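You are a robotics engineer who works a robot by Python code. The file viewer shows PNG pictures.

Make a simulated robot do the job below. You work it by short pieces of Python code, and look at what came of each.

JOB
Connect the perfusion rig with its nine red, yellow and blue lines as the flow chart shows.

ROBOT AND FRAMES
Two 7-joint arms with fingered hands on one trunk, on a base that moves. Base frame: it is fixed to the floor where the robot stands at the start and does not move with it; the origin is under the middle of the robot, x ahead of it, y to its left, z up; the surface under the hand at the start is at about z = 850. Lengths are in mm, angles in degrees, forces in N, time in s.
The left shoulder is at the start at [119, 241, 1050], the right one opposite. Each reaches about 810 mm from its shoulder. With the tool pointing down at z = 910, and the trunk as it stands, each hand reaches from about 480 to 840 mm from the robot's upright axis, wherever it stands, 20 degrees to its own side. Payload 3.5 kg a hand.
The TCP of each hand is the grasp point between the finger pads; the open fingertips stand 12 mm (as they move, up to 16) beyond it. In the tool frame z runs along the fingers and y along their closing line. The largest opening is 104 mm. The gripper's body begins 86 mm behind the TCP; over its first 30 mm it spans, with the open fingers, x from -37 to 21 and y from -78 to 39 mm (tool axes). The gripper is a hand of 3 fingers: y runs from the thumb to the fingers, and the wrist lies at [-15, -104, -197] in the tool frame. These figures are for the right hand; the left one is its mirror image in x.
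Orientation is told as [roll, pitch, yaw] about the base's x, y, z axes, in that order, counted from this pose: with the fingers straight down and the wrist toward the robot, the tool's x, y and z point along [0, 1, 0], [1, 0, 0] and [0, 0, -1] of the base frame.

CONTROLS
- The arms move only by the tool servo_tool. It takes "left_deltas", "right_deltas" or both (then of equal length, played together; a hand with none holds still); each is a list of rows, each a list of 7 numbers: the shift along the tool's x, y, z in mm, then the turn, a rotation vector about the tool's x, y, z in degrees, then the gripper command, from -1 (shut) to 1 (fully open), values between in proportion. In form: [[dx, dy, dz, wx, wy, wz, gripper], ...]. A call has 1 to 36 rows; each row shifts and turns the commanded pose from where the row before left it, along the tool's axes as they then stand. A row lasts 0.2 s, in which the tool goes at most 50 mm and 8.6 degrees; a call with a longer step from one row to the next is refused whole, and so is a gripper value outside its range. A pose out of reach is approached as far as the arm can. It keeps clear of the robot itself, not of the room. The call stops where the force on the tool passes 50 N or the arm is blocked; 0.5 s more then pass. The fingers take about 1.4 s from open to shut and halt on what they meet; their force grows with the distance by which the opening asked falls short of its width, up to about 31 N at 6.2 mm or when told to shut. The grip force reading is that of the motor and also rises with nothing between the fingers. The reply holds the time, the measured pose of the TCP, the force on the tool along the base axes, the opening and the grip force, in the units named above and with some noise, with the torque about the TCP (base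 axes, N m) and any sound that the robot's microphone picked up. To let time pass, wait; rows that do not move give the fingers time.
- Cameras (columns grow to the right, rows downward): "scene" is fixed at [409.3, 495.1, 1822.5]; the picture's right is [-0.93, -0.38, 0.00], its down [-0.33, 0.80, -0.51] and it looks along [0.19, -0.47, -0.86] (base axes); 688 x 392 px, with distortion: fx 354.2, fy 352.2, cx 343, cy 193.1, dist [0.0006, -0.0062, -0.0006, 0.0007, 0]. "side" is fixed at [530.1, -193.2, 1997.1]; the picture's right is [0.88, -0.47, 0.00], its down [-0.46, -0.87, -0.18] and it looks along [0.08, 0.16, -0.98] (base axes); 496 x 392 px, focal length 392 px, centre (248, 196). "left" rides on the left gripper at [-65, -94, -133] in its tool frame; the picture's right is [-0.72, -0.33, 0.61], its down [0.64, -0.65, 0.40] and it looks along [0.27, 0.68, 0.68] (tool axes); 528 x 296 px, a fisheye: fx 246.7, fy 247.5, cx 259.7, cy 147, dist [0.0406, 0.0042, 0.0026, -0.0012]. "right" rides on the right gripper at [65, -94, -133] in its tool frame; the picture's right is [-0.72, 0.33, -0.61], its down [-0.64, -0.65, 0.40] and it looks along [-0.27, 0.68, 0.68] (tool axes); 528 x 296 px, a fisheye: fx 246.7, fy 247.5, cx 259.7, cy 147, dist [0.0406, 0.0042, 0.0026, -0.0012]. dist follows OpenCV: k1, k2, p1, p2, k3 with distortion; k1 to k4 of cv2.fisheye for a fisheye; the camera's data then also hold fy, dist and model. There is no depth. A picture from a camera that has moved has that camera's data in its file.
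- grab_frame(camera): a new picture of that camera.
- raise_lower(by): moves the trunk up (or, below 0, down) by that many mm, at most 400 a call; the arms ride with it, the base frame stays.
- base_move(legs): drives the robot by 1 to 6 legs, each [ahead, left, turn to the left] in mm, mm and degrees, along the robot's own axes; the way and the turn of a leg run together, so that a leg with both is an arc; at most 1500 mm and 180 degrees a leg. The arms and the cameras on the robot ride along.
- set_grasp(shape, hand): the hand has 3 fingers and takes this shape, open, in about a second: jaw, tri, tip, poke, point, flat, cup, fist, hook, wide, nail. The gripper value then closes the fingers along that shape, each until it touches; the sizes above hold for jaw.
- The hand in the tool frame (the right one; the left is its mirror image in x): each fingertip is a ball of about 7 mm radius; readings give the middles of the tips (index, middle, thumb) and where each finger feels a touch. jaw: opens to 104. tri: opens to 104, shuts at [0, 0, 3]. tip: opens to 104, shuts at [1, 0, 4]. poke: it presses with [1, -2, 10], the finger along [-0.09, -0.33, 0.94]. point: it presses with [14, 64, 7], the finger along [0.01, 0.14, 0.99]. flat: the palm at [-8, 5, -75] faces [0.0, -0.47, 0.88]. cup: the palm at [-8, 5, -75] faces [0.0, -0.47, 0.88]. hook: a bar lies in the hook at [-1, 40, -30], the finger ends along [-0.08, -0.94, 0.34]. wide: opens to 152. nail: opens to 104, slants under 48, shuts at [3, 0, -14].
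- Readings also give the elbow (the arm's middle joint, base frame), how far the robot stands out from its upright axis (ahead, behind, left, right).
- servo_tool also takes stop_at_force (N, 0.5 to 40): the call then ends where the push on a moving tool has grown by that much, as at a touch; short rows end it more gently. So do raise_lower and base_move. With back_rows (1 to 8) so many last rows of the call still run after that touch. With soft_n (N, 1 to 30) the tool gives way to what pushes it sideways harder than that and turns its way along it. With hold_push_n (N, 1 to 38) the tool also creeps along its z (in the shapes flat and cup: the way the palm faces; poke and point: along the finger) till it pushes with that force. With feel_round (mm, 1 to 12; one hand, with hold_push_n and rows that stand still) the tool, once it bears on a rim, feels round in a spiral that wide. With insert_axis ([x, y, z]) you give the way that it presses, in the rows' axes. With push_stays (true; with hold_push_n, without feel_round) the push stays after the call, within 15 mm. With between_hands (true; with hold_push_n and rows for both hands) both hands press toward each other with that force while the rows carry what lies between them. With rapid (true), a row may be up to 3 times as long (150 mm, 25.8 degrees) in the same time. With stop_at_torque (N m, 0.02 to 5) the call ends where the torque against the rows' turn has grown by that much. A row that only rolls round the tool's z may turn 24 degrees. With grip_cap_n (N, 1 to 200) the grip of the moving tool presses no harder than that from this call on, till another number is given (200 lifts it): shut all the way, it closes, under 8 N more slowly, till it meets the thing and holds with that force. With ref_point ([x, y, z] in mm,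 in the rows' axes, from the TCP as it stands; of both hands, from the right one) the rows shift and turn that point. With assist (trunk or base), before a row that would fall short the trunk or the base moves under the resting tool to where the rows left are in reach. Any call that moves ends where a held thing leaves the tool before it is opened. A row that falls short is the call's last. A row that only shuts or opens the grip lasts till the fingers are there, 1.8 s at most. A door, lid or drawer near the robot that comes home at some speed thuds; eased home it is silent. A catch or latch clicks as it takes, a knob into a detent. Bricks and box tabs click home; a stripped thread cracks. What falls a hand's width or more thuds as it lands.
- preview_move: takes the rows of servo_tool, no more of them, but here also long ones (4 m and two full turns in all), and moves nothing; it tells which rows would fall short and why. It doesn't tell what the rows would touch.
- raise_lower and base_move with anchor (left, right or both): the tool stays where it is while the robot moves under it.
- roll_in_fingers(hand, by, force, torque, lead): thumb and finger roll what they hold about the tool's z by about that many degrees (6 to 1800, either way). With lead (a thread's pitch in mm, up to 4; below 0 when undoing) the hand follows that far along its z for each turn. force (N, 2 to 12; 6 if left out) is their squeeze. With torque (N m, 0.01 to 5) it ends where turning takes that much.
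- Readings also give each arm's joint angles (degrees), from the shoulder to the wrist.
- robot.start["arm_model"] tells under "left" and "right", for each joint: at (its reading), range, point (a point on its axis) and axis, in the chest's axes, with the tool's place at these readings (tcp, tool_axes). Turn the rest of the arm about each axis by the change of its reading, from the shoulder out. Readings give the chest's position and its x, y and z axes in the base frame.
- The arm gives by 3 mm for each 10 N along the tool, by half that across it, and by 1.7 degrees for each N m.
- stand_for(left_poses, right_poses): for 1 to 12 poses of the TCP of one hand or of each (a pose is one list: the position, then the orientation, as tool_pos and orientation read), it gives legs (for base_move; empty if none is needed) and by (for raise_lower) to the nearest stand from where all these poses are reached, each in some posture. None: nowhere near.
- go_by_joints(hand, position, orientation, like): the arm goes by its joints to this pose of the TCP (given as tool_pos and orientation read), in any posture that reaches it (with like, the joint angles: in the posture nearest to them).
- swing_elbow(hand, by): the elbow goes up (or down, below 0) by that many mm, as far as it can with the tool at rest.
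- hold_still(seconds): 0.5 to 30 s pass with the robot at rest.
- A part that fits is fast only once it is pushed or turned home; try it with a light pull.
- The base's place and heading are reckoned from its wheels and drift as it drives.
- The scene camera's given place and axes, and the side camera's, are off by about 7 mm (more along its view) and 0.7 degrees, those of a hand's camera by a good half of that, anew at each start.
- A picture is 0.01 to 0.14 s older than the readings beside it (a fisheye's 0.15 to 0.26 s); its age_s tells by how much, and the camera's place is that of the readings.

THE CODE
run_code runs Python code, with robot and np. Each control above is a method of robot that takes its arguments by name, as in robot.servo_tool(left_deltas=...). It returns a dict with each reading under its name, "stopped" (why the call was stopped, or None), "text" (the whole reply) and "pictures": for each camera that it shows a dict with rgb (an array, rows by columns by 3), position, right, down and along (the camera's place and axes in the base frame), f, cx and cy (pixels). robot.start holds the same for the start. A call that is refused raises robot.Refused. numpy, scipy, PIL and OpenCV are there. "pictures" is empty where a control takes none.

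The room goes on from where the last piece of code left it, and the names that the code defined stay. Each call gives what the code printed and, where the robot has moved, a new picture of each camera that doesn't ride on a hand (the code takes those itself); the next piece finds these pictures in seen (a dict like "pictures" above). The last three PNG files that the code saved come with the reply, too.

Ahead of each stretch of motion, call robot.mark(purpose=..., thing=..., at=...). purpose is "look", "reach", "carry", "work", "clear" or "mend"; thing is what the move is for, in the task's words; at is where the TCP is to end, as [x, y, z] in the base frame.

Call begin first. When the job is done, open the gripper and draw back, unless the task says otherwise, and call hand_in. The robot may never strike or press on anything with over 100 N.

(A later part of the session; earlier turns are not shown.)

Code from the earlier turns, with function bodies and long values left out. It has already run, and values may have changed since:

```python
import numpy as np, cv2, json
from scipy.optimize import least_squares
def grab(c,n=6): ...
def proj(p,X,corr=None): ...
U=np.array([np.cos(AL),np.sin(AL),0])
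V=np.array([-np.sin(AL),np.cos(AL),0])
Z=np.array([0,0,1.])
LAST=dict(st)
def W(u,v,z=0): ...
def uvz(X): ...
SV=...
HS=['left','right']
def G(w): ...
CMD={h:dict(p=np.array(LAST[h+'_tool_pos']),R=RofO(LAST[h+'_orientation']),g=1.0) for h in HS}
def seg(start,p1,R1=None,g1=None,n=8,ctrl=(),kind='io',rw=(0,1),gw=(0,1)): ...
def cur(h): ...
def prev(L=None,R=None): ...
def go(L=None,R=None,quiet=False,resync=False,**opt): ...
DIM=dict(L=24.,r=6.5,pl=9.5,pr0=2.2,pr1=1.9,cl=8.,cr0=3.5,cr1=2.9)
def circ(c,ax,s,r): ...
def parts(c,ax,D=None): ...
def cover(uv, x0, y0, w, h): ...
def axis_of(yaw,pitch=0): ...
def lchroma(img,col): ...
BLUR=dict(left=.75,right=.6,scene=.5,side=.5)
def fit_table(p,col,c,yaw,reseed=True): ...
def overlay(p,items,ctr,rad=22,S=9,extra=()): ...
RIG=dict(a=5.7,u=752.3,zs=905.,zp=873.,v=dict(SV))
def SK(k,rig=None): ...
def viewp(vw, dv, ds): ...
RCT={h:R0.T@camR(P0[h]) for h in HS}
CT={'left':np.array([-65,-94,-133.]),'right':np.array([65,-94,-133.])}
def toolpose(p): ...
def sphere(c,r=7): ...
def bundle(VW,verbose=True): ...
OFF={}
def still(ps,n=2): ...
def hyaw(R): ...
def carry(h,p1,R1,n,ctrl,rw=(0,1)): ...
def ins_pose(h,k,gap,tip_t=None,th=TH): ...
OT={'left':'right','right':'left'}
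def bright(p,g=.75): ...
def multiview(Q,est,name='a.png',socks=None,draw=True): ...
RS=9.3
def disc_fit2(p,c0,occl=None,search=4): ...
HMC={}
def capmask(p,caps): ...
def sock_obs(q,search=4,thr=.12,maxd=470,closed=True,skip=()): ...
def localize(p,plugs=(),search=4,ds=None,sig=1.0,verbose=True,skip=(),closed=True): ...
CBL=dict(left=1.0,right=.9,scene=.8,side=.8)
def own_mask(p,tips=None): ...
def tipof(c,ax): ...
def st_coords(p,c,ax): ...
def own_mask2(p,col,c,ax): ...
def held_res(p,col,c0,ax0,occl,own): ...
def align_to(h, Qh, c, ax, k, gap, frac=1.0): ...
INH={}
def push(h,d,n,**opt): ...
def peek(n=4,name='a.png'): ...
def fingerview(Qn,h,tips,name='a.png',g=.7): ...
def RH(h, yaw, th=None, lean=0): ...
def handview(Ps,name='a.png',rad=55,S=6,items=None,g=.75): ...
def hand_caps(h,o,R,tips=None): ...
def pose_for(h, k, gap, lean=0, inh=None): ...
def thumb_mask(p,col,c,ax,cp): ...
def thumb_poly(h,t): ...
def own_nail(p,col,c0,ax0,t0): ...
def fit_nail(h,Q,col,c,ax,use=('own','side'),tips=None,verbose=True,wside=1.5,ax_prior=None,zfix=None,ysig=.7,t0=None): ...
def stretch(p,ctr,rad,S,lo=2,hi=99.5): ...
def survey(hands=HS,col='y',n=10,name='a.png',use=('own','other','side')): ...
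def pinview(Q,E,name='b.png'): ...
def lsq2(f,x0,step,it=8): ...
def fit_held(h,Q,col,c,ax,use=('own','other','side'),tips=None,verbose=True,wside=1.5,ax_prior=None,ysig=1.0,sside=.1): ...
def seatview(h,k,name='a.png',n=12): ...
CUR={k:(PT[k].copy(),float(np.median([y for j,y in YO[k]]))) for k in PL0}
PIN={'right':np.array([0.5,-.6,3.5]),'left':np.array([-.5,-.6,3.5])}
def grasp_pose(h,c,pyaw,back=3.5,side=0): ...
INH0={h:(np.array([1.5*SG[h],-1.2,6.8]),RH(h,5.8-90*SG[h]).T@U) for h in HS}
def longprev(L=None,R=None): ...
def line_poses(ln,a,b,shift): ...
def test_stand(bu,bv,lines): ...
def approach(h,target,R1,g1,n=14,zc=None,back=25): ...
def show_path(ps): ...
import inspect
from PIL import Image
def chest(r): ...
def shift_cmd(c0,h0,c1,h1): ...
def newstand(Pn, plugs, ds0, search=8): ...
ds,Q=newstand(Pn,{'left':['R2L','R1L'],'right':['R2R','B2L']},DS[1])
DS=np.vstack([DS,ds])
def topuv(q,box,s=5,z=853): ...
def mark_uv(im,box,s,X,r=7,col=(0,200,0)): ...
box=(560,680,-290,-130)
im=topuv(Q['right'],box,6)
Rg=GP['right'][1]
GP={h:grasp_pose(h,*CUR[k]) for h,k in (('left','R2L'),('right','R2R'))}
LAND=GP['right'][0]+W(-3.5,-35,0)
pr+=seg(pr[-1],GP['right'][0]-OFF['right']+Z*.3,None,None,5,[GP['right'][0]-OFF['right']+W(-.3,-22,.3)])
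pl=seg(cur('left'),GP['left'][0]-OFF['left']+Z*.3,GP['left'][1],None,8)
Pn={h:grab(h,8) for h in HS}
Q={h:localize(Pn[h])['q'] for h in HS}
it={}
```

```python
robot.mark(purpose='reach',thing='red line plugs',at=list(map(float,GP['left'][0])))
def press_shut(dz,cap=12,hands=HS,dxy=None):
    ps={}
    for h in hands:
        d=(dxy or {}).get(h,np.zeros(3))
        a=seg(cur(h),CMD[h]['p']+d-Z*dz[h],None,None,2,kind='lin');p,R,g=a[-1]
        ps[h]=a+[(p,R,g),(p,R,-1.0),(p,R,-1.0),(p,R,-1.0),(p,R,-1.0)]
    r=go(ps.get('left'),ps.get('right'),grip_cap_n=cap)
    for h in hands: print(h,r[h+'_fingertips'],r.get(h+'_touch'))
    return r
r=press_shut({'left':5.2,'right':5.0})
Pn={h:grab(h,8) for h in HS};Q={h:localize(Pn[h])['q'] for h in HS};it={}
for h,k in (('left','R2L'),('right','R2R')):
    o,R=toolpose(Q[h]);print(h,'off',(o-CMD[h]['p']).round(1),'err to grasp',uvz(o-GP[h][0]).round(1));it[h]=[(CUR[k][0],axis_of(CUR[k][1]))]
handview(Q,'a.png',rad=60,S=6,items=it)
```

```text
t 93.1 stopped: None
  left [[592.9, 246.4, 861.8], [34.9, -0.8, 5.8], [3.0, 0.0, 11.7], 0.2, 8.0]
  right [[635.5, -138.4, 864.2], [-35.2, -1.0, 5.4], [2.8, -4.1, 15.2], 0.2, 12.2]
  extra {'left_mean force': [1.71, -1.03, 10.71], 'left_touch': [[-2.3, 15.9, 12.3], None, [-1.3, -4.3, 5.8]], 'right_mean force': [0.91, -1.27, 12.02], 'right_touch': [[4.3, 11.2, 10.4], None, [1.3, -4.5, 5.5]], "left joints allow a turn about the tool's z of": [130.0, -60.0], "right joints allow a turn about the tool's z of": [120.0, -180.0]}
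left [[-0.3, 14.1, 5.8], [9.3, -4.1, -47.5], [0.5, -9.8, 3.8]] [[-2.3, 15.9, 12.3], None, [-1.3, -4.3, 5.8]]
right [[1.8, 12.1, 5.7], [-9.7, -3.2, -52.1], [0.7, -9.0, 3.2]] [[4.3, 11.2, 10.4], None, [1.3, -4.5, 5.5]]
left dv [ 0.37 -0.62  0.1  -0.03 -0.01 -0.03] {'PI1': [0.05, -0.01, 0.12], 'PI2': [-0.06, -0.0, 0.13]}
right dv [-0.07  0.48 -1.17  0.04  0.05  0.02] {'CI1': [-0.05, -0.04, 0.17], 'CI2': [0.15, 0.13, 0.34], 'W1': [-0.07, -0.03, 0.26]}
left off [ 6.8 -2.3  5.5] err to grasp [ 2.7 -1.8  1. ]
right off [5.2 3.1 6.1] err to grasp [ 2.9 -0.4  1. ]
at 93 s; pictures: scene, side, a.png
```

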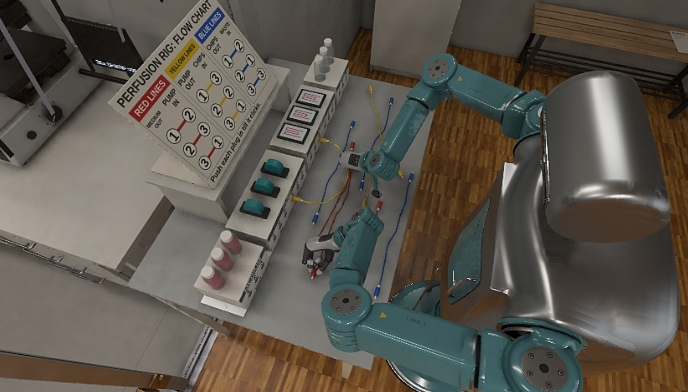

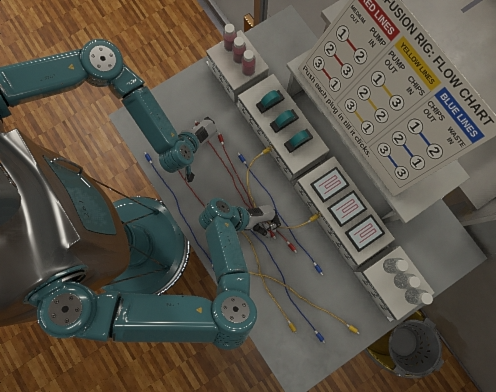

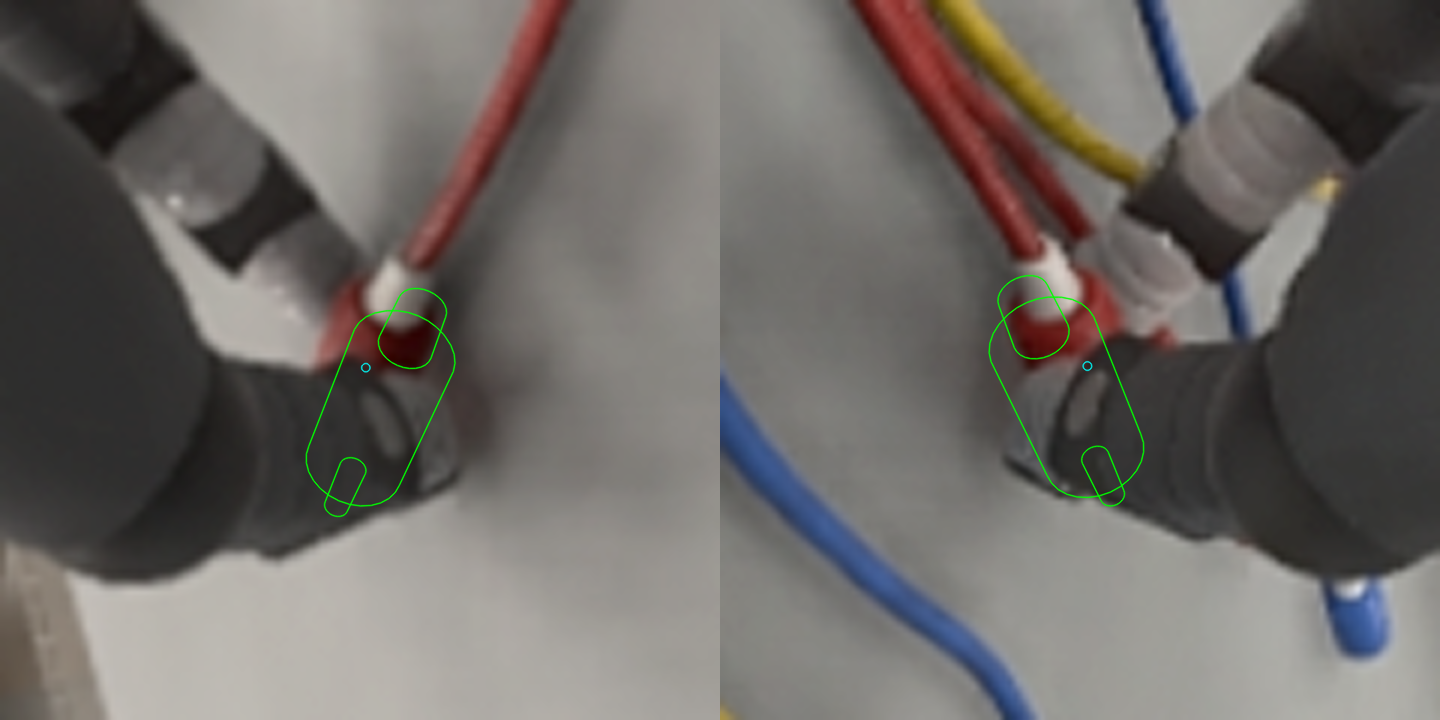

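```python
robot.mark(purpose='carry',thing='red line to MEDIUM OUT 3 and PUMP IN 1',at=list(map(float,pose_for('left','M3',13,inh=INH0['left'])[0])))
ps={h:still(seg(cur(h),CMD[h]['p']+Z*19,None,None,5,kind='io'),2) for h in HS}
r=go(ps['left'],ps['right'])
for h in HS: print(h,r[h+'_fingertips'],r.get(h+'_touch'))
TG={'left':'M3','right':'PI1'}
def gripcheck(col,hands=HS,name='a.png',n=8):
    Pn={c:grab(c,n) for c in ['left','right','side','scene']};Qn=dict(Pn);E={}
    for h in HS: Qn[h]=localize(Pn[h],verbose=False)['q']
    for h in hands:
        o,R=toolpose(Qn[h]);OFF[h]=o-CMD[h]['p'];ct,at=INH0[h]
        E[h]=fit_held(h,Qn,col,o+R@ct,R@at,('own','side'),ax_prior=R@at,sside=.3);print('   off',OFF[h].round(1),'INH0',ct.round(1))
    multiview(Qn,E,name);return Qn,E
Q,E=gripcheck('r')
```

```text
t 94.6 stopped: None
  left [[589.9, 246.2, 876.6], [34.9, 0.2, 5.8], [0.3, -0.1, -0.3], 4.3, 5.2]
  right [[632.7, -137.8, 876.1], [-35.0, -0.1, 5.6], [0.3, 1.1, -0.5], 0.8, 5.7]
  extra {'left_mean force': [-0.12, 0.3, 0.05], 'left_touch': [[-0.8, 5.6, 6.2], None, [-2.1, -6.0, 4.8]], 'right_mean force': [-0.47, 0.2, -0.59], 'right_touch': [[1.1, 5.6, 5.6], None, [1.5, -6.3, 6.7]], "left joints allow a turn about the tool's z of": [130.0, -60.0], "right joints allow a turn about the tool's z of": [110.0, -210.0]}
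left [[-1.6, 11.4, 4.8], [9.4, -3.1, -56.5], [-0.4, -10.3, 2.6]] [[-0.8, 5.6, 6.2], None, [-2.1, -6.0, 4.8]]
right [[0.7, 11.2, 4.7], [-8.8, -3.1, -58.1], [-1.3, -11.1, 3.3]] [[1.1, 5.6, 5.6], None, [1.5, -6.3, 6.7]]
left in tool [ 1.2  1.1 10.1] yaw 92.7 pitch -1.3 tips above axis 3.9 along -5.5 e 0.65 shifts [-0.09  0.27  0.38 -0.09]
   off [ 2.9 -1.5  0.4] INH0 [ 1.5 -1.2  6.8]
right in tool [-1.2  0.1 10.8] yaw -104.9 pitch -2.9 tips above axis 4.8 along -4.7 e 1.07 shifts [-0.3   1.    0.61 -0.84]
   off [1.4 2.3 1. ] INH0 [-1.5 -1.2  6.8]
at 95 s; pictures: scene, side, a.png
```

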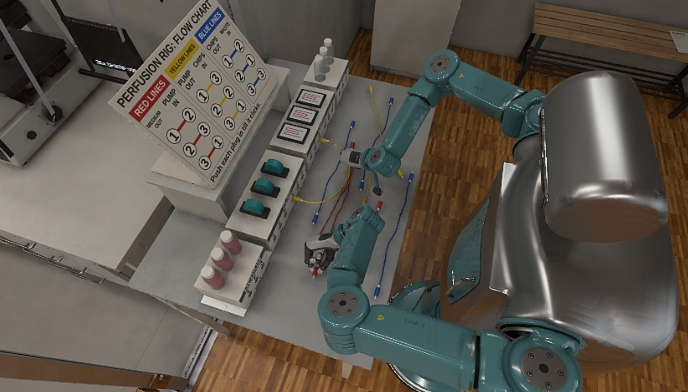

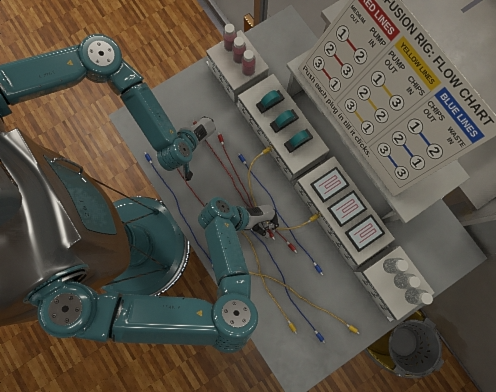

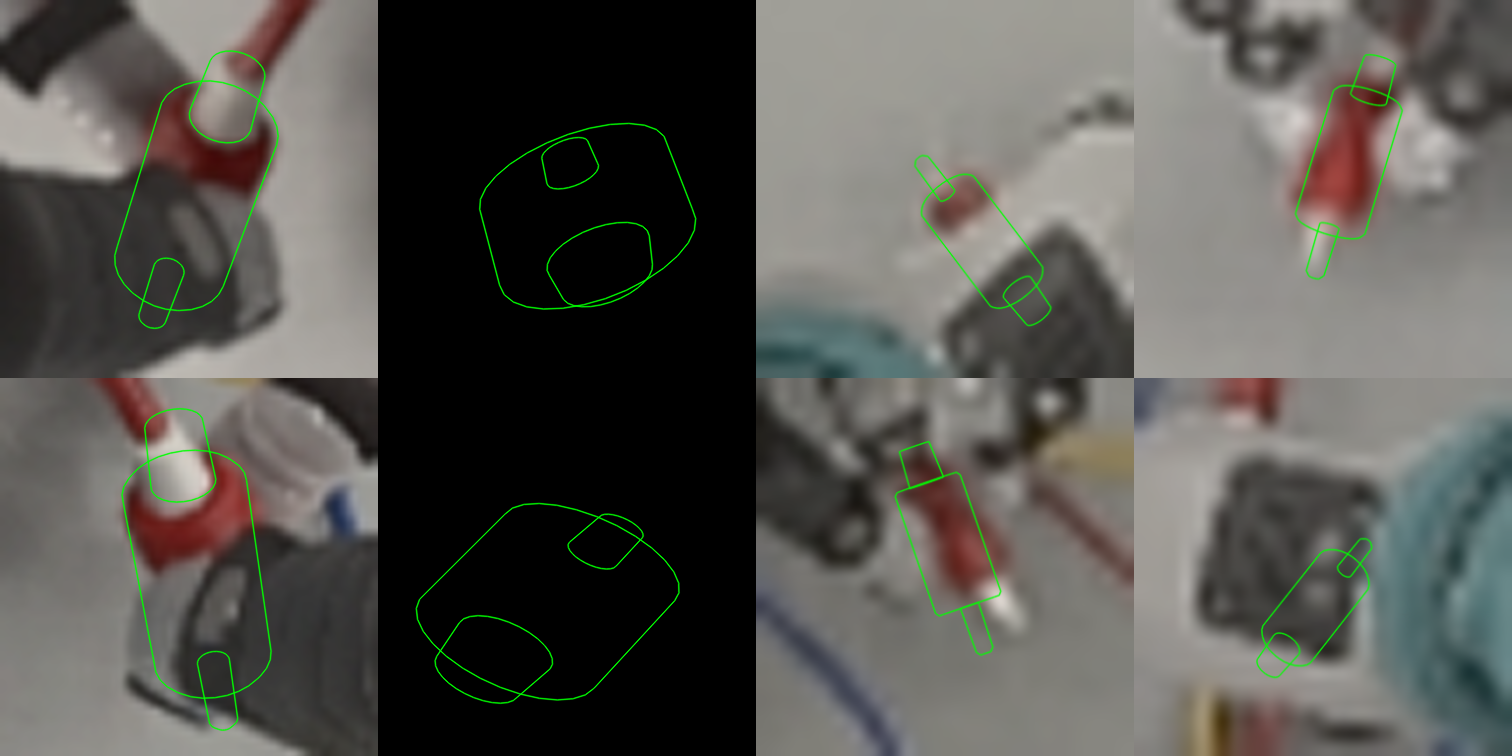

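```python
E={}
for h,u_ in (('left','scene'),('right','side')):
    o,R=toolpose(Q[h]);ct,at=INH0[h]
    E[h]=fit_held(h,Q,'r',o+R@ct,R@at,('own',u_),ax_prior=R@at,sside=.1,wside=2.5)
    o,R=toolpose(Q[h]);
rows=[]
for h,u_ in (('left','scene'),('right','side')):
    o,R=toolpose(Q[h]);ct,at=INH0[h];rr=[]
    for cam,rad in ((h,27),(u_,12)):
        for it_ in ([],[E[h]],[(o+R@ct,R@at)]):
            if cam==h and not it_: continue
            rr.append(cv2.resize(overlay(bright(Q[cam]),it_,proj(Q[cam],E[h][0]),rad,int(190/rad)),(310,310)))
    rows.append(np.hstack(rr))
Image.fromarray(np.vstack(rows)).save('a.png')
print(INH0,INH)
```

```text
left in tool [0.7 0.8 8.2] yaw 89.8 pitch 0.4 tips above axis 2.8 along -4.0 e 0.87 shifts [ 0.05  0.55 -0.29 -0.32]
right in tool [-0.4  2.2 12.5] yaw -104.1 pitch -5.0 tips above axis 6.4 along -4.9 e 2.1 shifts [-0.15  1.89  0.08 -0.36]
{'left': (array([ 1.5, -1.2,  6.8]), array([ 8.19152007e-01, -3.00193057e-04,  5.73576411e-01])), 'right': (array([-1.5, -1.2,  6.8]), array([-8.19152007e-01,  3.00193057e-04,  5.73576411e-01]))} {}
at 95 s; pictures: a.png
```

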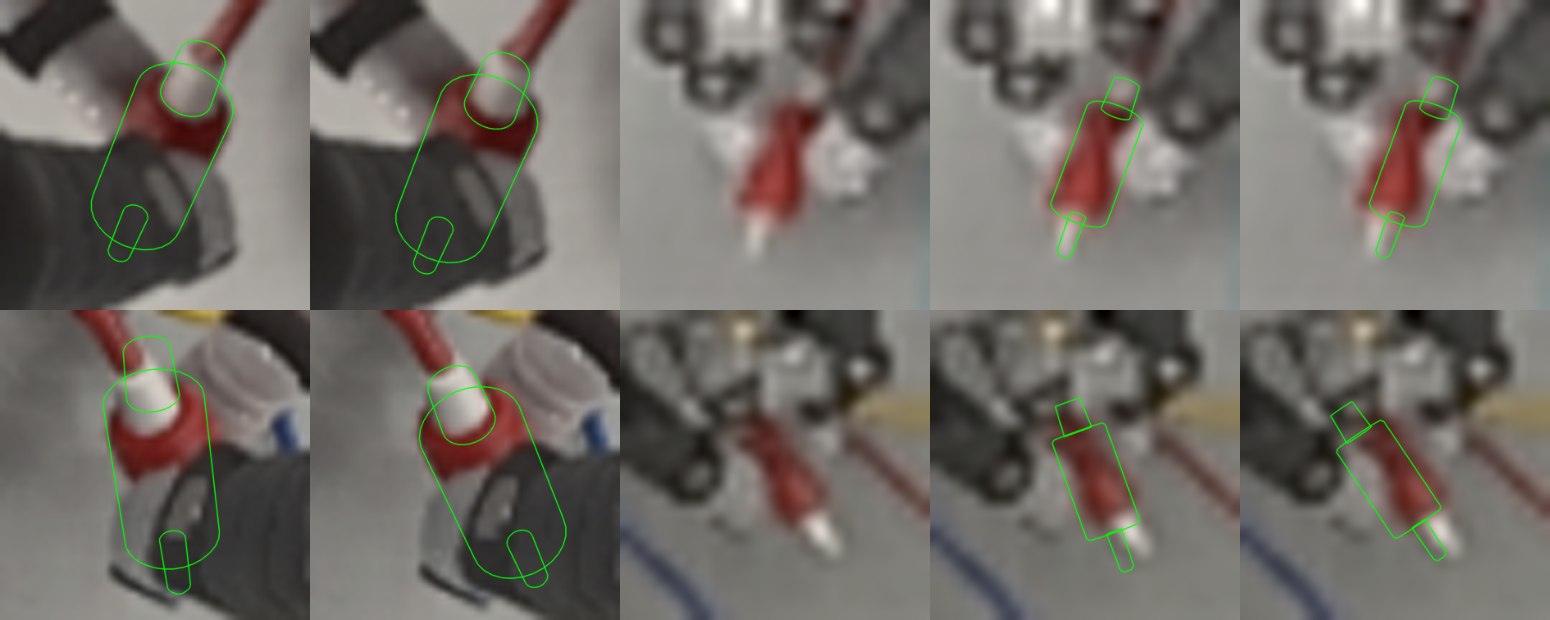

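```python
def fakecam(h,p,R):
    q=dict(Q[h]);Rc=R@RCT[h];q['position']=p+R@CT[h];q['right'],q['down'],q['along']=Rc[:,0],Rc[:,1],Rc[:,2];return q
def viewsim(h,pose_h,pose_o,k,name=None,rad=30):
    # what the camera of the other hand (pose_o) sees of hand h's plug at socket k
    q=fakecam(OT[h],*pose_o);cp=hand_caps(h,*pose_h);m=capmask(q,sum(cp.values(),[]));im=np.full((296,528,3),200,np.uint8)
    im[m]=120;im[HMC[OT[h]]]=50;q['rgb']=im;ct,at=INH0[h];c,ax=pose_h[0]+pose_h[1]@ct,pose_h[1]@at
    u=proj(q,SK(k));print('px',u.round(),'dist',np.linalg.norm(SK(k)-q['position']).round(),'dir',uvz((SK(k)-q['position'])/np.linalg.norm(SK(k)-q['position'])).round(2))
    return overlay(q,[(c,ax)],u,rad,5,extra=[circ(SK(k),U,0,RS)])
pL=pose_for('left','M3',12,inh=INH0['left']);pR=pose_for('right','PI1',12,inh=INH0['right'])
ims=[viewsim('left',pL,(pR[0]+W(du,dv,dz),pR[1]),'M3') for du,dv,dz in [(0,-40,0),(0,-60,0),(-20,-60,0),(0,-80,0),(0,-60,20)]]
ims2=[viewsim('right',pR,(pL[0]+W(du,dv,dz),pL[1]),'PI1') for du,dv,dz in [(-10,40,30),(-10,60,30),(-30,60,30),(-10,80,30),(-50,60,20)]]
Image.fromarray(np.vstack([np.hstack(ims),np.hstack(ims2)])).save('a.png')
```

```text
px [293. 129.] dist 285.0 dir [ 0.59  0.76 -0.27]
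px [297. 119.] dist 301.0 dir [ 0.56  0.79 -0.25]
px [299. 132.] dist 312.0 dir [ 0.6   0.76 -0.24]
px [300. 110.] dist 317.0 dir [ 0.53  0.81 -0.24]
px [281. 119.] dist 306.0 dir [ 0.55  0.78 -0.31]
px [247. 131.] dist 300.0 dir [ 0.59 -0.72 -0.35]
px [242. 121.] dist 315.0 dir [ 0.56 -0.75 -0.34]
px [239. 134.] dist 327.0 dir [ 0.6  -0.73 -0.33]
px [238. 113.] dist 331.0 dir [ 0.54 -0.78 -0.32]
px [229. 145.] dist 336.0 dir [ 0.65 -0.71 -0.29]
at 95 s; pictures: a.png
```

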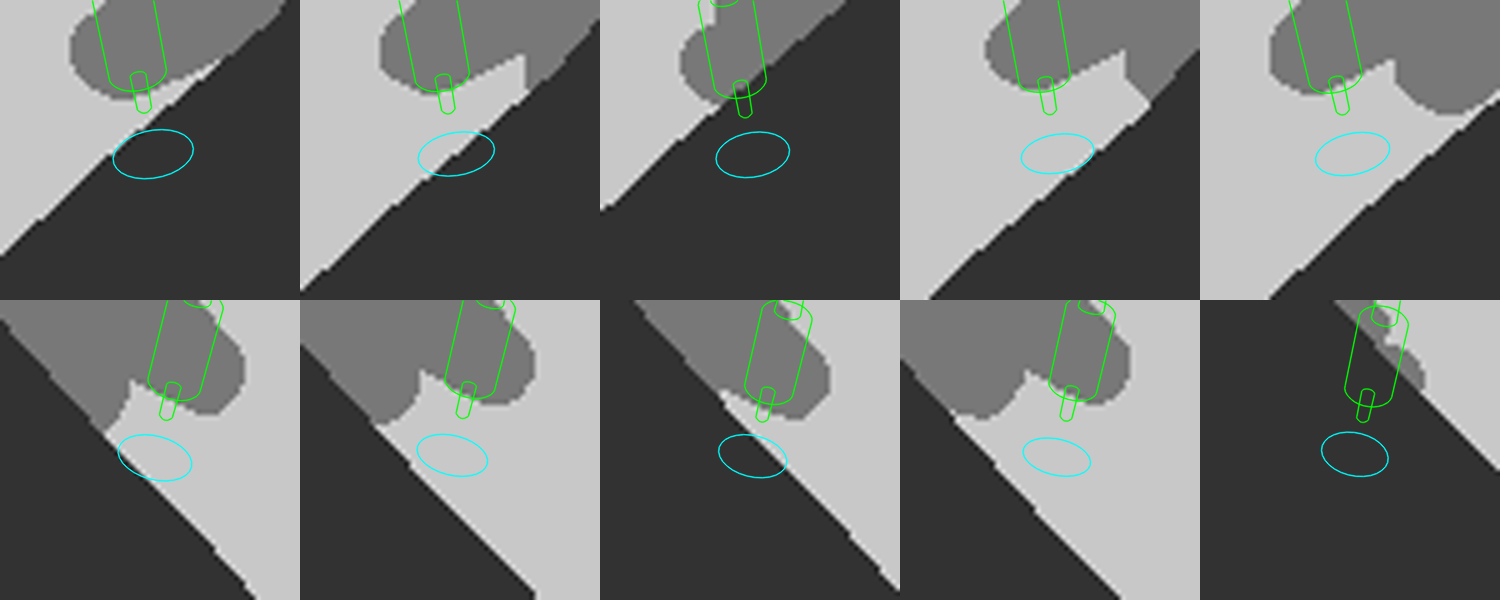

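```python
for h in HS: INH[h]=INH0[h]
OFF['left']=np.array([3.5,-1.3,0.2]);OFF['right']=np.array([1.6,2.7,0.7])
pL=pose_for('left','M3',12);pR=pose_for('right','PI1',12);pRw=(pR[0]+W(0,-60,20),pR[1])
pl=carry('left',pL[0]-OFF['left'],pL[1],17,[W(612,186,925)-OFF['left'],W(640,215,925)-OFF['left'],pL[0]-OFF['left']+W(-45,0,4)],rw=(0.03,.93))
pr=carry('right',pRw[0]-OFF['right'],pRw[1],17,[W(606,-200,940)-OFF['right'],W(625,-40,945)-OFF['right'],pRw[0]-OFF['right']+W(-55,0,8)],rw=(0.03,.93))
show_path(pl);show_path(pr);_=prev(still(pl),still(pr))
```

```text
[[612, 186, 882, 5], [612, 187, 889, 1], [613, 189, 896, -4], [615, 191, 902, -10], [619, 195, 908, -16], [624, 199, 912, -23], [630, 203, 914, -30], [637, 208, 914, -38], [645, 212, 913, -45], [655, 216, 911, -53], [664, 219, 908, -60], [674, 221, 905, -67], [684, 222, 902, -73], [693, 223, 900, -79], [701, 224, 898, -84], [708, 224, 897, -84], [714, 224, 896, -84]]
[[613, -203, 883, 6], [612, -198, 892, 10], [612, -190, 902, 15], [612, -176, 911, 21], [614, -156, 919, 27], [617, -131, 925, 34], [622, -102, 929, 41], [629, -71, 931, 49], [637, -39, 932, 56], [647, -9, 931, 64], [657, 17, 929, 71], [668, 39, 926, 78], [679, 56, 923, 84], [690, 67, 921, 90], [700, 74, 918, 95], [708, 77, 917, 96], [716, 78, 916, 96]]
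left_deltas 19 max step 10.5 7.5
right_deltas 19 max step 32.8 7.6
every row is in reach
left fingertips at the last pose, as now bent (base frame): [[690.0, 284.0, 891.0], [661.0, 295.0, 948.0], [687.0, 306.0, 894.0]]
right fingertips at the last pose, as now bent (base frame): [[706.0, 163.0, 912.0], [679.0, 146.0, 970.0], [709.0, 141.0, 914.0]]
at 95 s; pictures: scene, side
```

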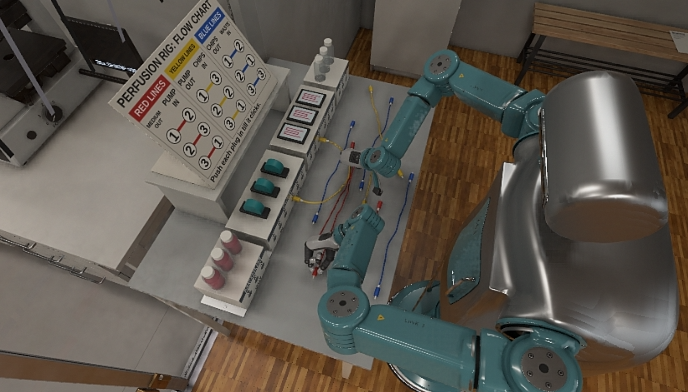

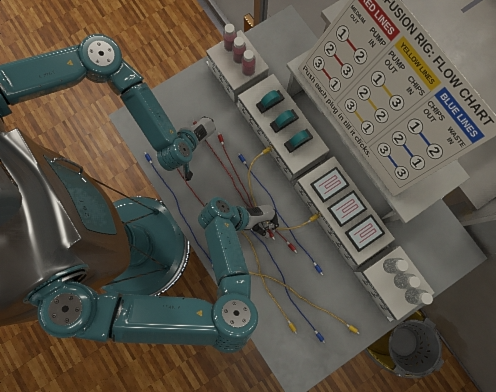

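```python
r=go(still(pl),still(pr))
for h in HS: print(h,r[h+'_fingertips'],r.get(h+'_touch'))
Q,E,Ln=survey(['left'],'r',n=12);pinview(Q,E)
```

```text
t 98.5 stopped: None
  left [[687.0, 294.4, 894.8], [34.7, 0.0, -84.3], [0.2, -0.5, 0.7], 1.6, 5.5]
  right [[704.8, 151.9, 917.9], [-34.8, -0.2, 96.0], [-0.5, -0.4, 0.4], 0.2, 6.0]
  extra {'left_mean force': [0.08, -0.1, 0.36], 'left_touch': [[-0.6, 6.6, 5.8], None, [-1.0, -4.7, 4.7]], 'right_mean force': [0.27, 0.21, -0.11], 'right_touch': [[2.0, 6.1, 7.2], None, [1.2, -4.8, 5.9]], "left joints allow a turn about the tool's z of": [250.0, -250.0], "right joints allow a turn about the tool's z of": [160.0, -10.0]}
left [[0.1, 11.0, 4.7], [9.5, -3.2, -57.7], [-0.2, -10.2, 2.9]] [[-0.6, 6.6, 5.8], None, [-1.0, -4.7, 4.7]]
right [[0.9, 9.7, 5.1], [-8.8, -3.1, -58.1], [-0.3, -10.1, 3.9]] [[2.0, 6.1, 7.2], None, [1.2, -4.8, 5.9]]
left dv [-0.61 -0.84  0.54 -0.02 -0.01 -0.05] {'M2': [-0.0, -0.0, 0.13], 'PI3': [-0.08, -0.08, 0.25], 'PO3': [0.05, 0.01, 0.25]}
right dv [-0.36 -2.45  0.41  0.08  0.   -0.02] {'M2': [0.14, -0.11, 0.31], 'M3': [0.07, -0.01, 0.17], 'PI3': [-0.12, 0.06, 0.21]}
left rigid prediction [-11.5  -0.1  -0.7]
left in tool [0.2 1.  9.5] yaw 2.4 pitch 2.6 tips above axis 4.7 along -3.2 e 0.67 shifts [ 0.19 -0.3   0.05  0.11 -0.23  0.06]
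   tip-socket M3 [-11.1  -1.3  -2.6] off [ 4.  -1.2 -0.4]
at 99 s; pictures: scene, side, a.png, b.png
```

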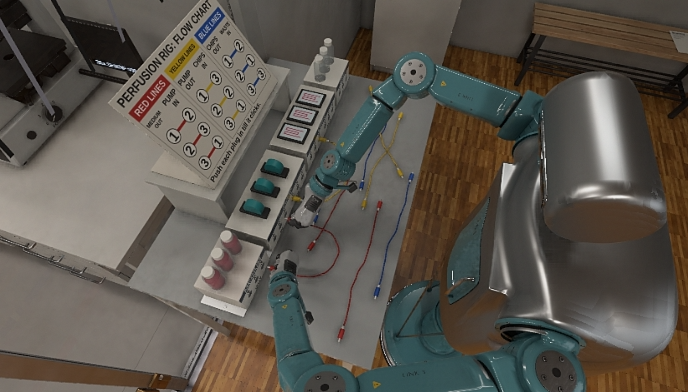

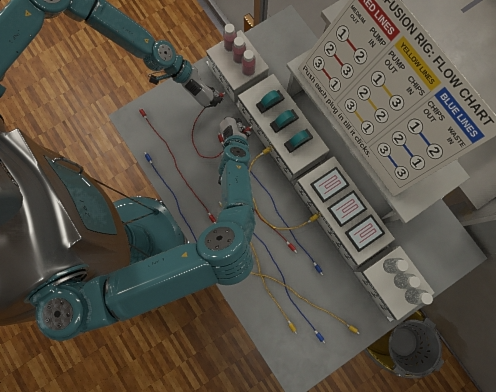

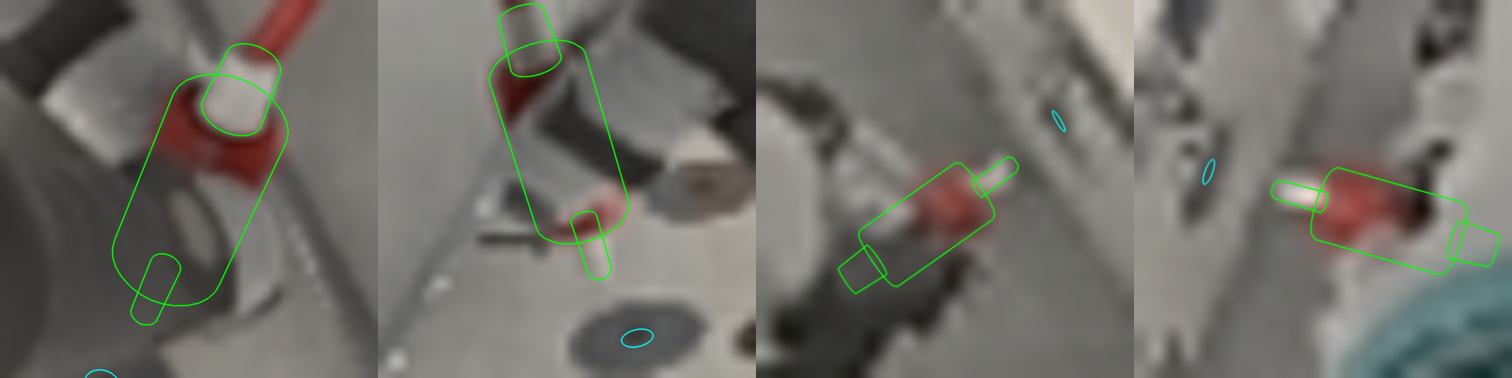

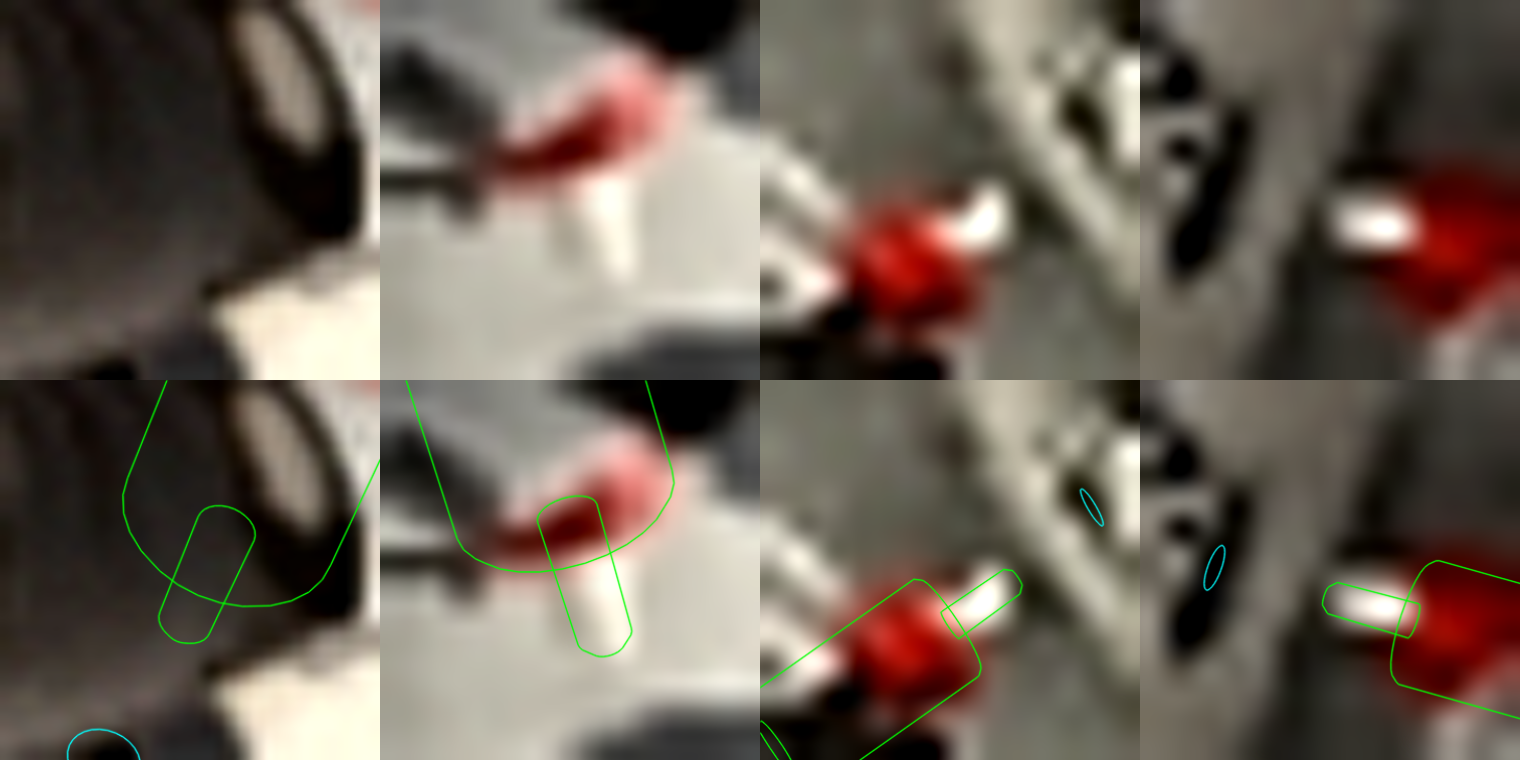

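```python
def tipsmean(n=30):
    rs=[robot.grab_frame(camera='scene') for i in range(n)];out={}
    print('t',rs[0]['t'],rs[-1]['t'],[k for k in rs[0] if 'finger' in k or 'touch' in k])
    for h in HS:
        if h+'_fingertips' in rs[0]:
            a=np.array([r[h+'_fingertips'] for r in rs]);out[h]=a.mean(0);print(h,a.mean(0).round(2).tolist(),'sd',a.std(0)[0].round(2),'sep',np.linalg.norm(a.mean(0)[0]-a.mean(0)[2]).round(2))
        print('   w',np.mean([r[h+'_grip_width'] for r in rs]).round(2),'g',np.mean([r[h+'_grasp_force'] for r in rs]).round(2))
    return out
tm=tipsmean()
o,R=toolpose(Q['right']);ct,at=INH0['right']
E['right']=fit_held('right',Q,'r',o+R@ct,R@at,('own','other','side'))
multiview(Q,E,'a.png');pinview(Q,{'right':E['right']})
```

```text
Traceback (most recent call last):
  File "code91", line 9, in <module>
    tm=tipsmean()
  File "code91", line 3, in tipsmean
    print('t',rs[0]['t'],rs[-1]['t'],[k for k in rs[0] if 'finger' in k or 'touch' in k])
              ~~~~~^^^^^
KeyError: 't'
at 99 s; pictures: none, as the robot has not moved
```

```python
print(Q['right']['r'])
o,R=toolpose(Q['right']);ct,at=INH0['right']
E['right']=fit_held('right',Q,'r',o+R@ct,R@at,('own','other','side'))
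multiview(Q,E,'a.png');pinview(Q,{'right':E['right']})
```

```text
{'stopped': None, 'taken': ''}
right in tool [-1.8  3.6  9.1] yaw 1.5 pitch -10.9 tips above axis 1.6 along -4.9 e 1.19 shifts [-1.57  0.43 -0.1   0.15 -0.29  0.16]
at 99 s; pictures: a.png, b.png
```

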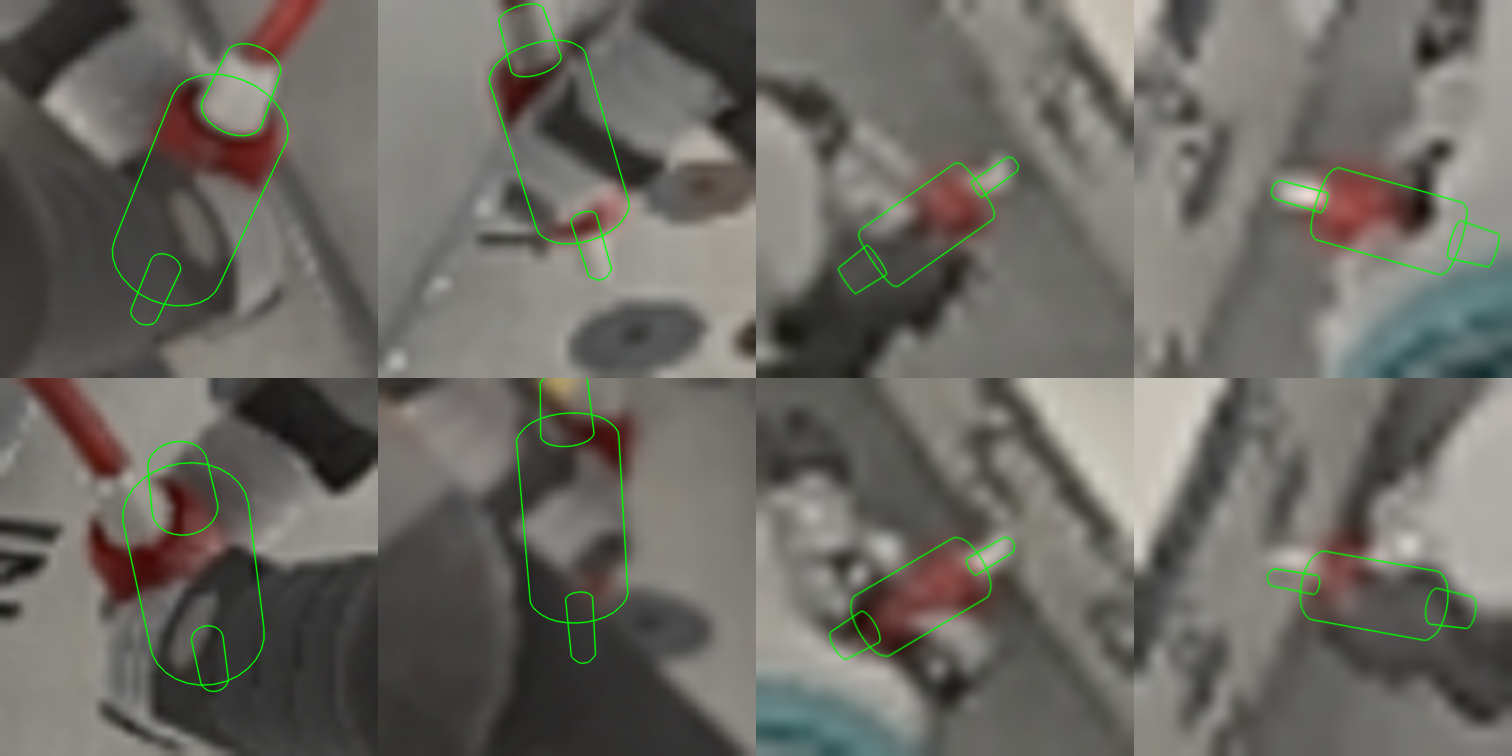

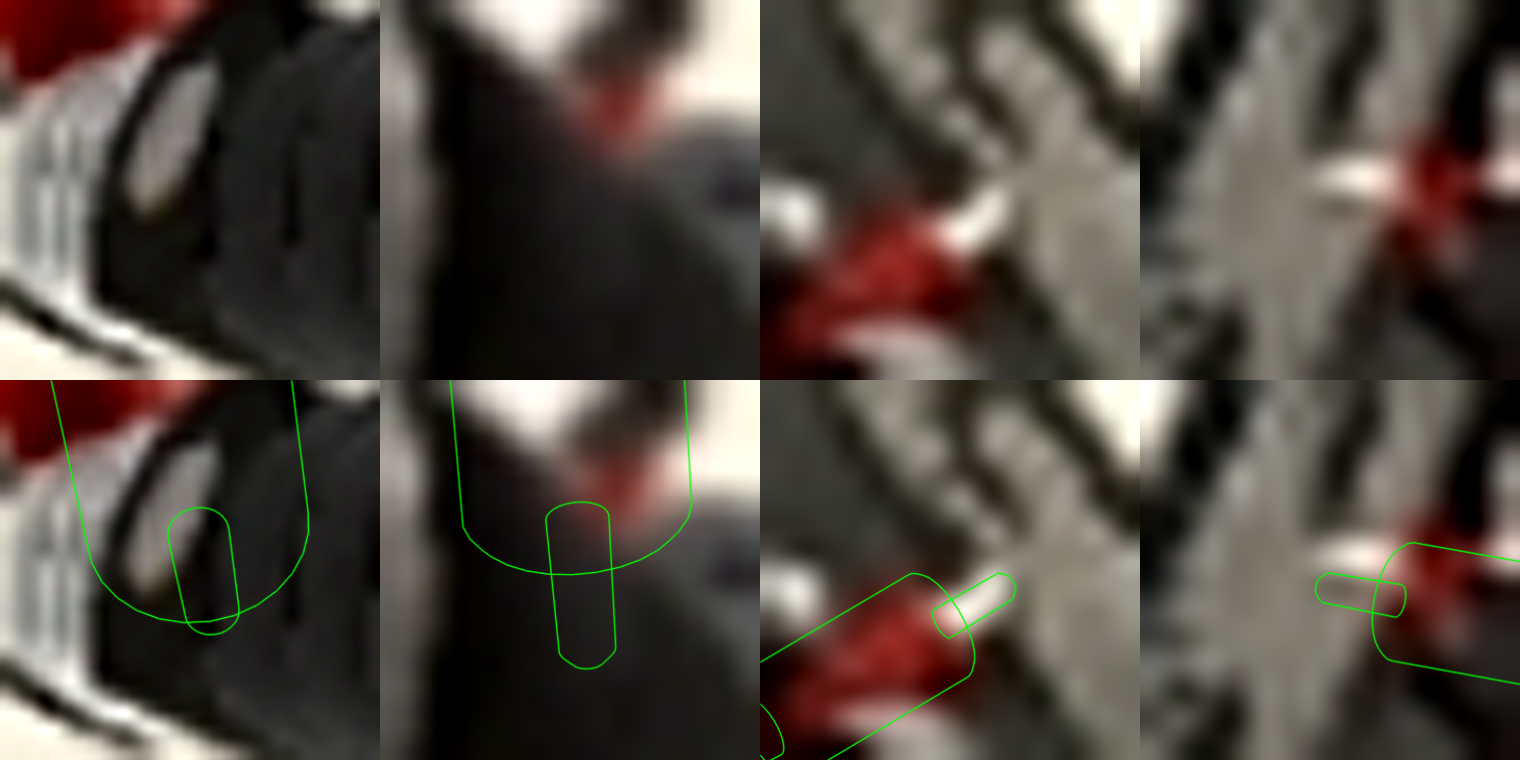

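```python
rows=[]
for h in HS:
    o,R=toolpose(Q[h]);ct,at=INH0[h];rr=[];dn=np.cross(np.cross(R@at,Z),R@at);dn/=np.linalg.norm(dn)
    for it_ in ([],[(o+R@ct,R@at)],[(o+R@ct-dn*3,R@at)]):
        rr.append(overlay(bright(Q[h],.65),it_,proj(Q[h],o+R@ct),32,8))
    rows.append(np.hstack(rr))
Image.fromarray(np.vstack(rows)).save('a.png')
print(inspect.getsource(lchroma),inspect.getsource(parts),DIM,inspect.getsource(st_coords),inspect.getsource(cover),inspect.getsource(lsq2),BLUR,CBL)
```

```text
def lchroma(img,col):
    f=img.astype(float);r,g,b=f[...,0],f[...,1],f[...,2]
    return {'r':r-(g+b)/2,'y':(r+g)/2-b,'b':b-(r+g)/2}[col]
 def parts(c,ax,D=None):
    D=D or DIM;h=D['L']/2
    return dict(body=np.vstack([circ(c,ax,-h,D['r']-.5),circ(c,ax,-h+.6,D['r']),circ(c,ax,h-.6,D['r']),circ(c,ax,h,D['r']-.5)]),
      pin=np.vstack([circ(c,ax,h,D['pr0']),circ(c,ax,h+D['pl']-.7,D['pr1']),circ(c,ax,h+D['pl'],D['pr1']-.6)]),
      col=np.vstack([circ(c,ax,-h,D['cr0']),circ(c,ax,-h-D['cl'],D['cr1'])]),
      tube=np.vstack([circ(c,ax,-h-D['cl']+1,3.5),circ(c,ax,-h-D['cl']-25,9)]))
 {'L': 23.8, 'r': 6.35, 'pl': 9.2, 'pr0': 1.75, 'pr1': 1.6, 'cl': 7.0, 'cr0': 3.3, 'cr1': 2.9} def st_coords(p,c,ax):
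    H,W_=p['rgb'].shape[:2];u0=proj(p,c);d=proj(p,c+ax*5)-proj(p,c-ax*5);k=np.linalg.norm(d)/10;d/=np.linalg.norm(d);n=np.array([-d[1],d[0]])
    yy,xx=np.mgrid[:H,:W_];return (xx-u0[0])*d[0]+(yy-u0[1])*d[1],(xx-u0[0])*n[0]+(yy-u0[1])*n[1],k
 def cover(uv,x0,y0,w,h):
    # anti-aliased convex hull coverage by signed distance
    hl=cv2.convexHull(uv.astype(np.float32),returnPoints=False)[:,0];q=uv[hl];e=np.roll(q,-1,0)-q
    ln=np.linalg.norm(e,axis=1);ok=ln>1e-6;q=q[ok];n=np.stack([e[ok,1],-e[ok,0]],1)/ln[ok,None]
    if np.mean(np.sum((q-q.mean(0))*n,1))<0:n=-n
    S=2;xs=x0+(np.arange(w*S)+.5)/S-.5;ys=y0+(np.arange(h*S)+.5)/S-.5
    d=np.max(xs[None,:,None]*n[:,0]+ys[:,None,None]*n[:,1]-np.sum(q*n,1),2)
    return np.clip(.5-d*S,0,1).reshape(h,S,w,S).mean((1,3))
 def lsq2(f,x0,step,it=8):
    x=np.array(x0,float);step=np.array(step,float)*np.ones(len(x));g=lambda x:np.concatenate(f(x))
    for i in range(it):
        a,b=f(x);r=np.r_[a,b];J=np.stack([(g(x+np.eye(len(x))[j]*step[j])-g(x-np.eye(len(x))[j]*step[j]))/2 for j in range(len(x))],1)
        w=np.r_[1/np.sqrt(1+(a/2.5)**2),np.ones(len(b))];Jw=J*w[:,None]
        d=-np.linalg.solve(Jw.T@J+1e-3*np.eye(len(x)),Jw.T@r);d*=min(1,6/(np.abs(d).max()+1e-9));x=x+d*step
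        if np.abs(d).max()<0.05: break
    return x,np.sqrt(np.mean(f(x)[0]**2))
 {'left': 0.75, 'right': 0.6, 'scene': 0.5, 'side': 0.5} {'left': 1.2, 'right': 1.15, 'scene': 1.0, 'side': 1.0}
at 99 s; pictures: a.png
```

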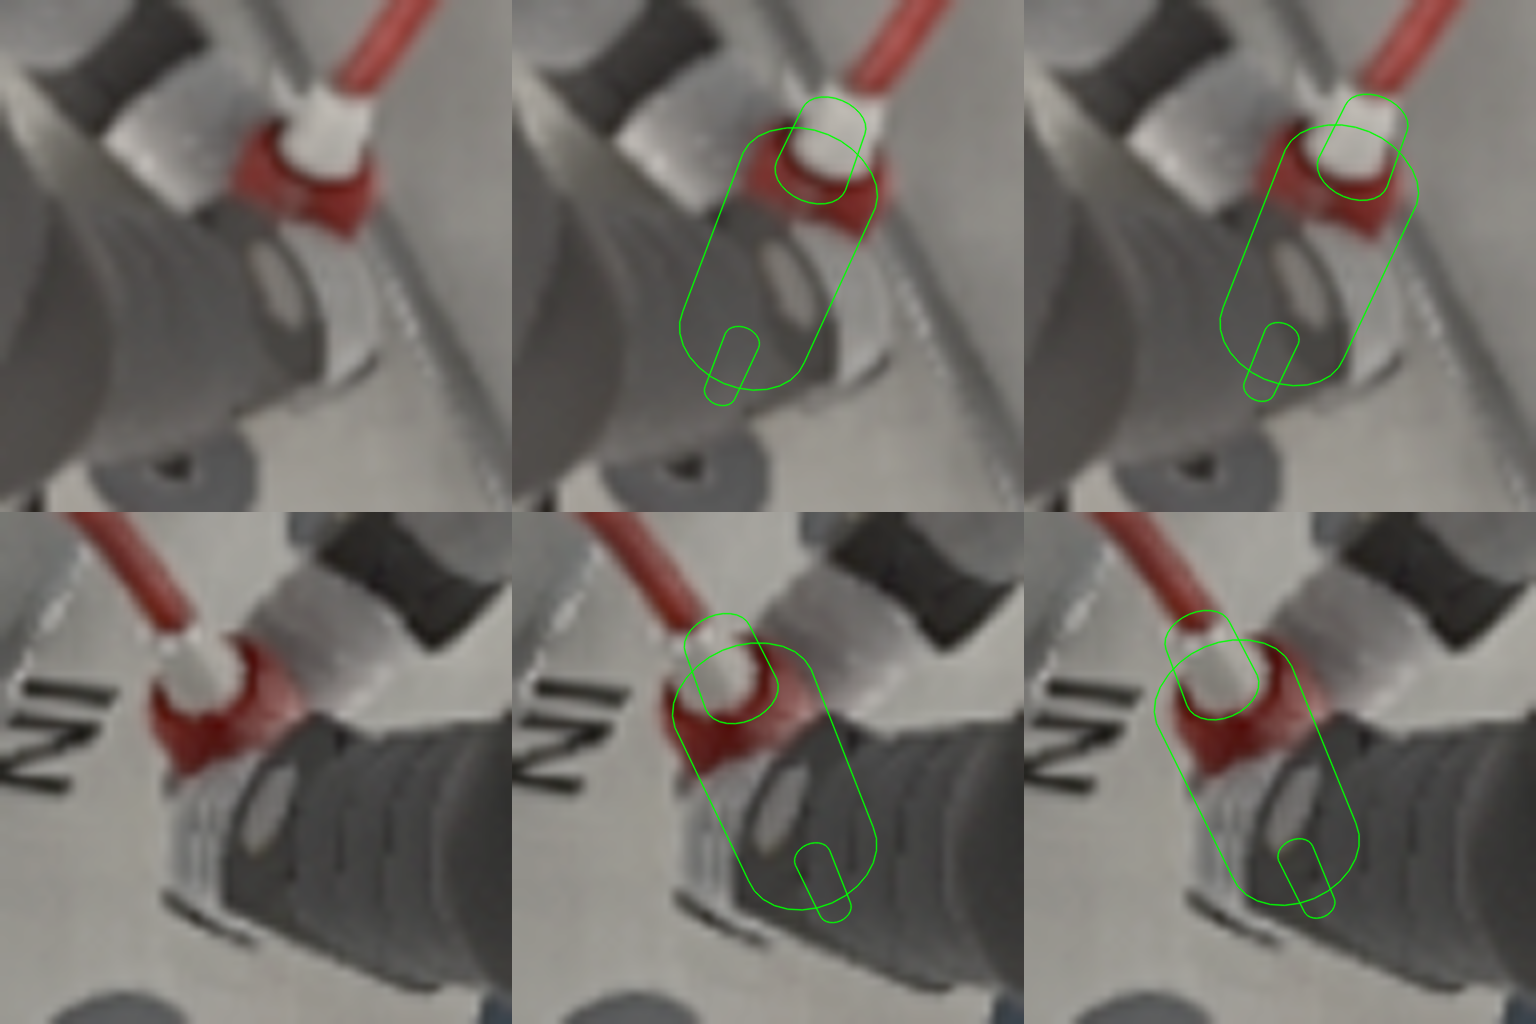

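```python
robot.mark(purpose='mend',thing='red line plugs: seat them in the pinch',at=list(map(float,CMD['left']['p']*[1,1,0]+Z*861)))
BACK={h:cur(h) for h in HS};print(OFF)
ps={}
for h in HS:
    p=CMD[h]['p'].copy();p[2]=RIG['zp']+5.3-3.0-OFF[h][2]
    ps[h]=still(seg(cur(h),p,None,None,7,[p+Z*8]),2)
r=go(ps['left'],ps['right'],grip_cap_n=6)
for h in HS: print(h,r[h+'_fingertips'],r.get(h+'_touch'))
def ownview(Q,name='a.png',E=None):
    rows=[]
    for h in HS:
        o,R=toolpose(Q[h]);ct,at=INH0[h];rr=[]
        for it_ in ([],[(o+R@ct,R@at)])+(([E[h]],) if E and h in E else ()):
            rr.append(overlay(bright(Q[h],.65),it_,proj(Q[h],o+R@ct),32,7))
        if E and h not in E: rr.append(rr[0]*0)
        rows.append(np.hstack(rr))
    Image.fromarray(np.vstack(rows)).save(name)
Q={h:localize(grab(h,10))['q'] for h in HS};ownview(Q)
for h in HS: print(h,uvz(toolpose(Q[h])[0]).round(1))
```

```text
{'left': array([ 4.02060832, -1.20763497, -0.35563381]), 'right': array([ 4.41511842, -0.09841098,  1.2716929 ])}
t 100.8 stopped: None
  left [[685.8, 294.7, 862.9], [35.1, 0.1, -84.2], [0.4, 0.1, 6.0], 3.7, 5.9]
  right [[705.3, 151.7, 861.9], [-35.3, -0.4, 96.1], [-0.2, -0.9, 6.5], 0.2, 6.2]
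  extra {'left_mean force': [0.61, 0.41, 6.14], 'left_touch': [[-1.6, 7.1, 5.8], None, [-0.8, -4.6, 5.0]], 'right_mean force': [-0.52, -1.11, 6.32], 'right_touch': [[2.0, 7.3, 6.5], None, [0.0, -6.5, 6.0]], "left joints allow a turn about the tool's z of": [240.0, -160.0], "right joints allow a turn about the tool's z of": [120.0, -110.0]}
left [[-0.8, 11.0, 5.1], [7.5, -2.9, -56.3], [0.9, -9.6, 2.3]] [[-1.6, 7.1, 5.8], None, [-0.8, -4.6, 5.0]]
right [[0.9, 9.7, 5.1], [-7.8, -3.0, -56.8], [-2.8, -9.8, 4.0]] [[2.0, 7.3, 6.5], None, [0.0, -6.5, 6.0]]
left dv [-0.19 -2.18  0.73 -0.02 -0.02 -0.05] {'M2': [-0.01, -0.01, 0.12]}
right dv [ 0.84 -1.05  0.98  0.01 -0.03 -0.04] {'PI3': [0.09, 0.17, 0.41]}
left [718.3 222.  862. ]
right [720.4  79.  861.9]
at 101 s; pictures: scene, side, a.png
```

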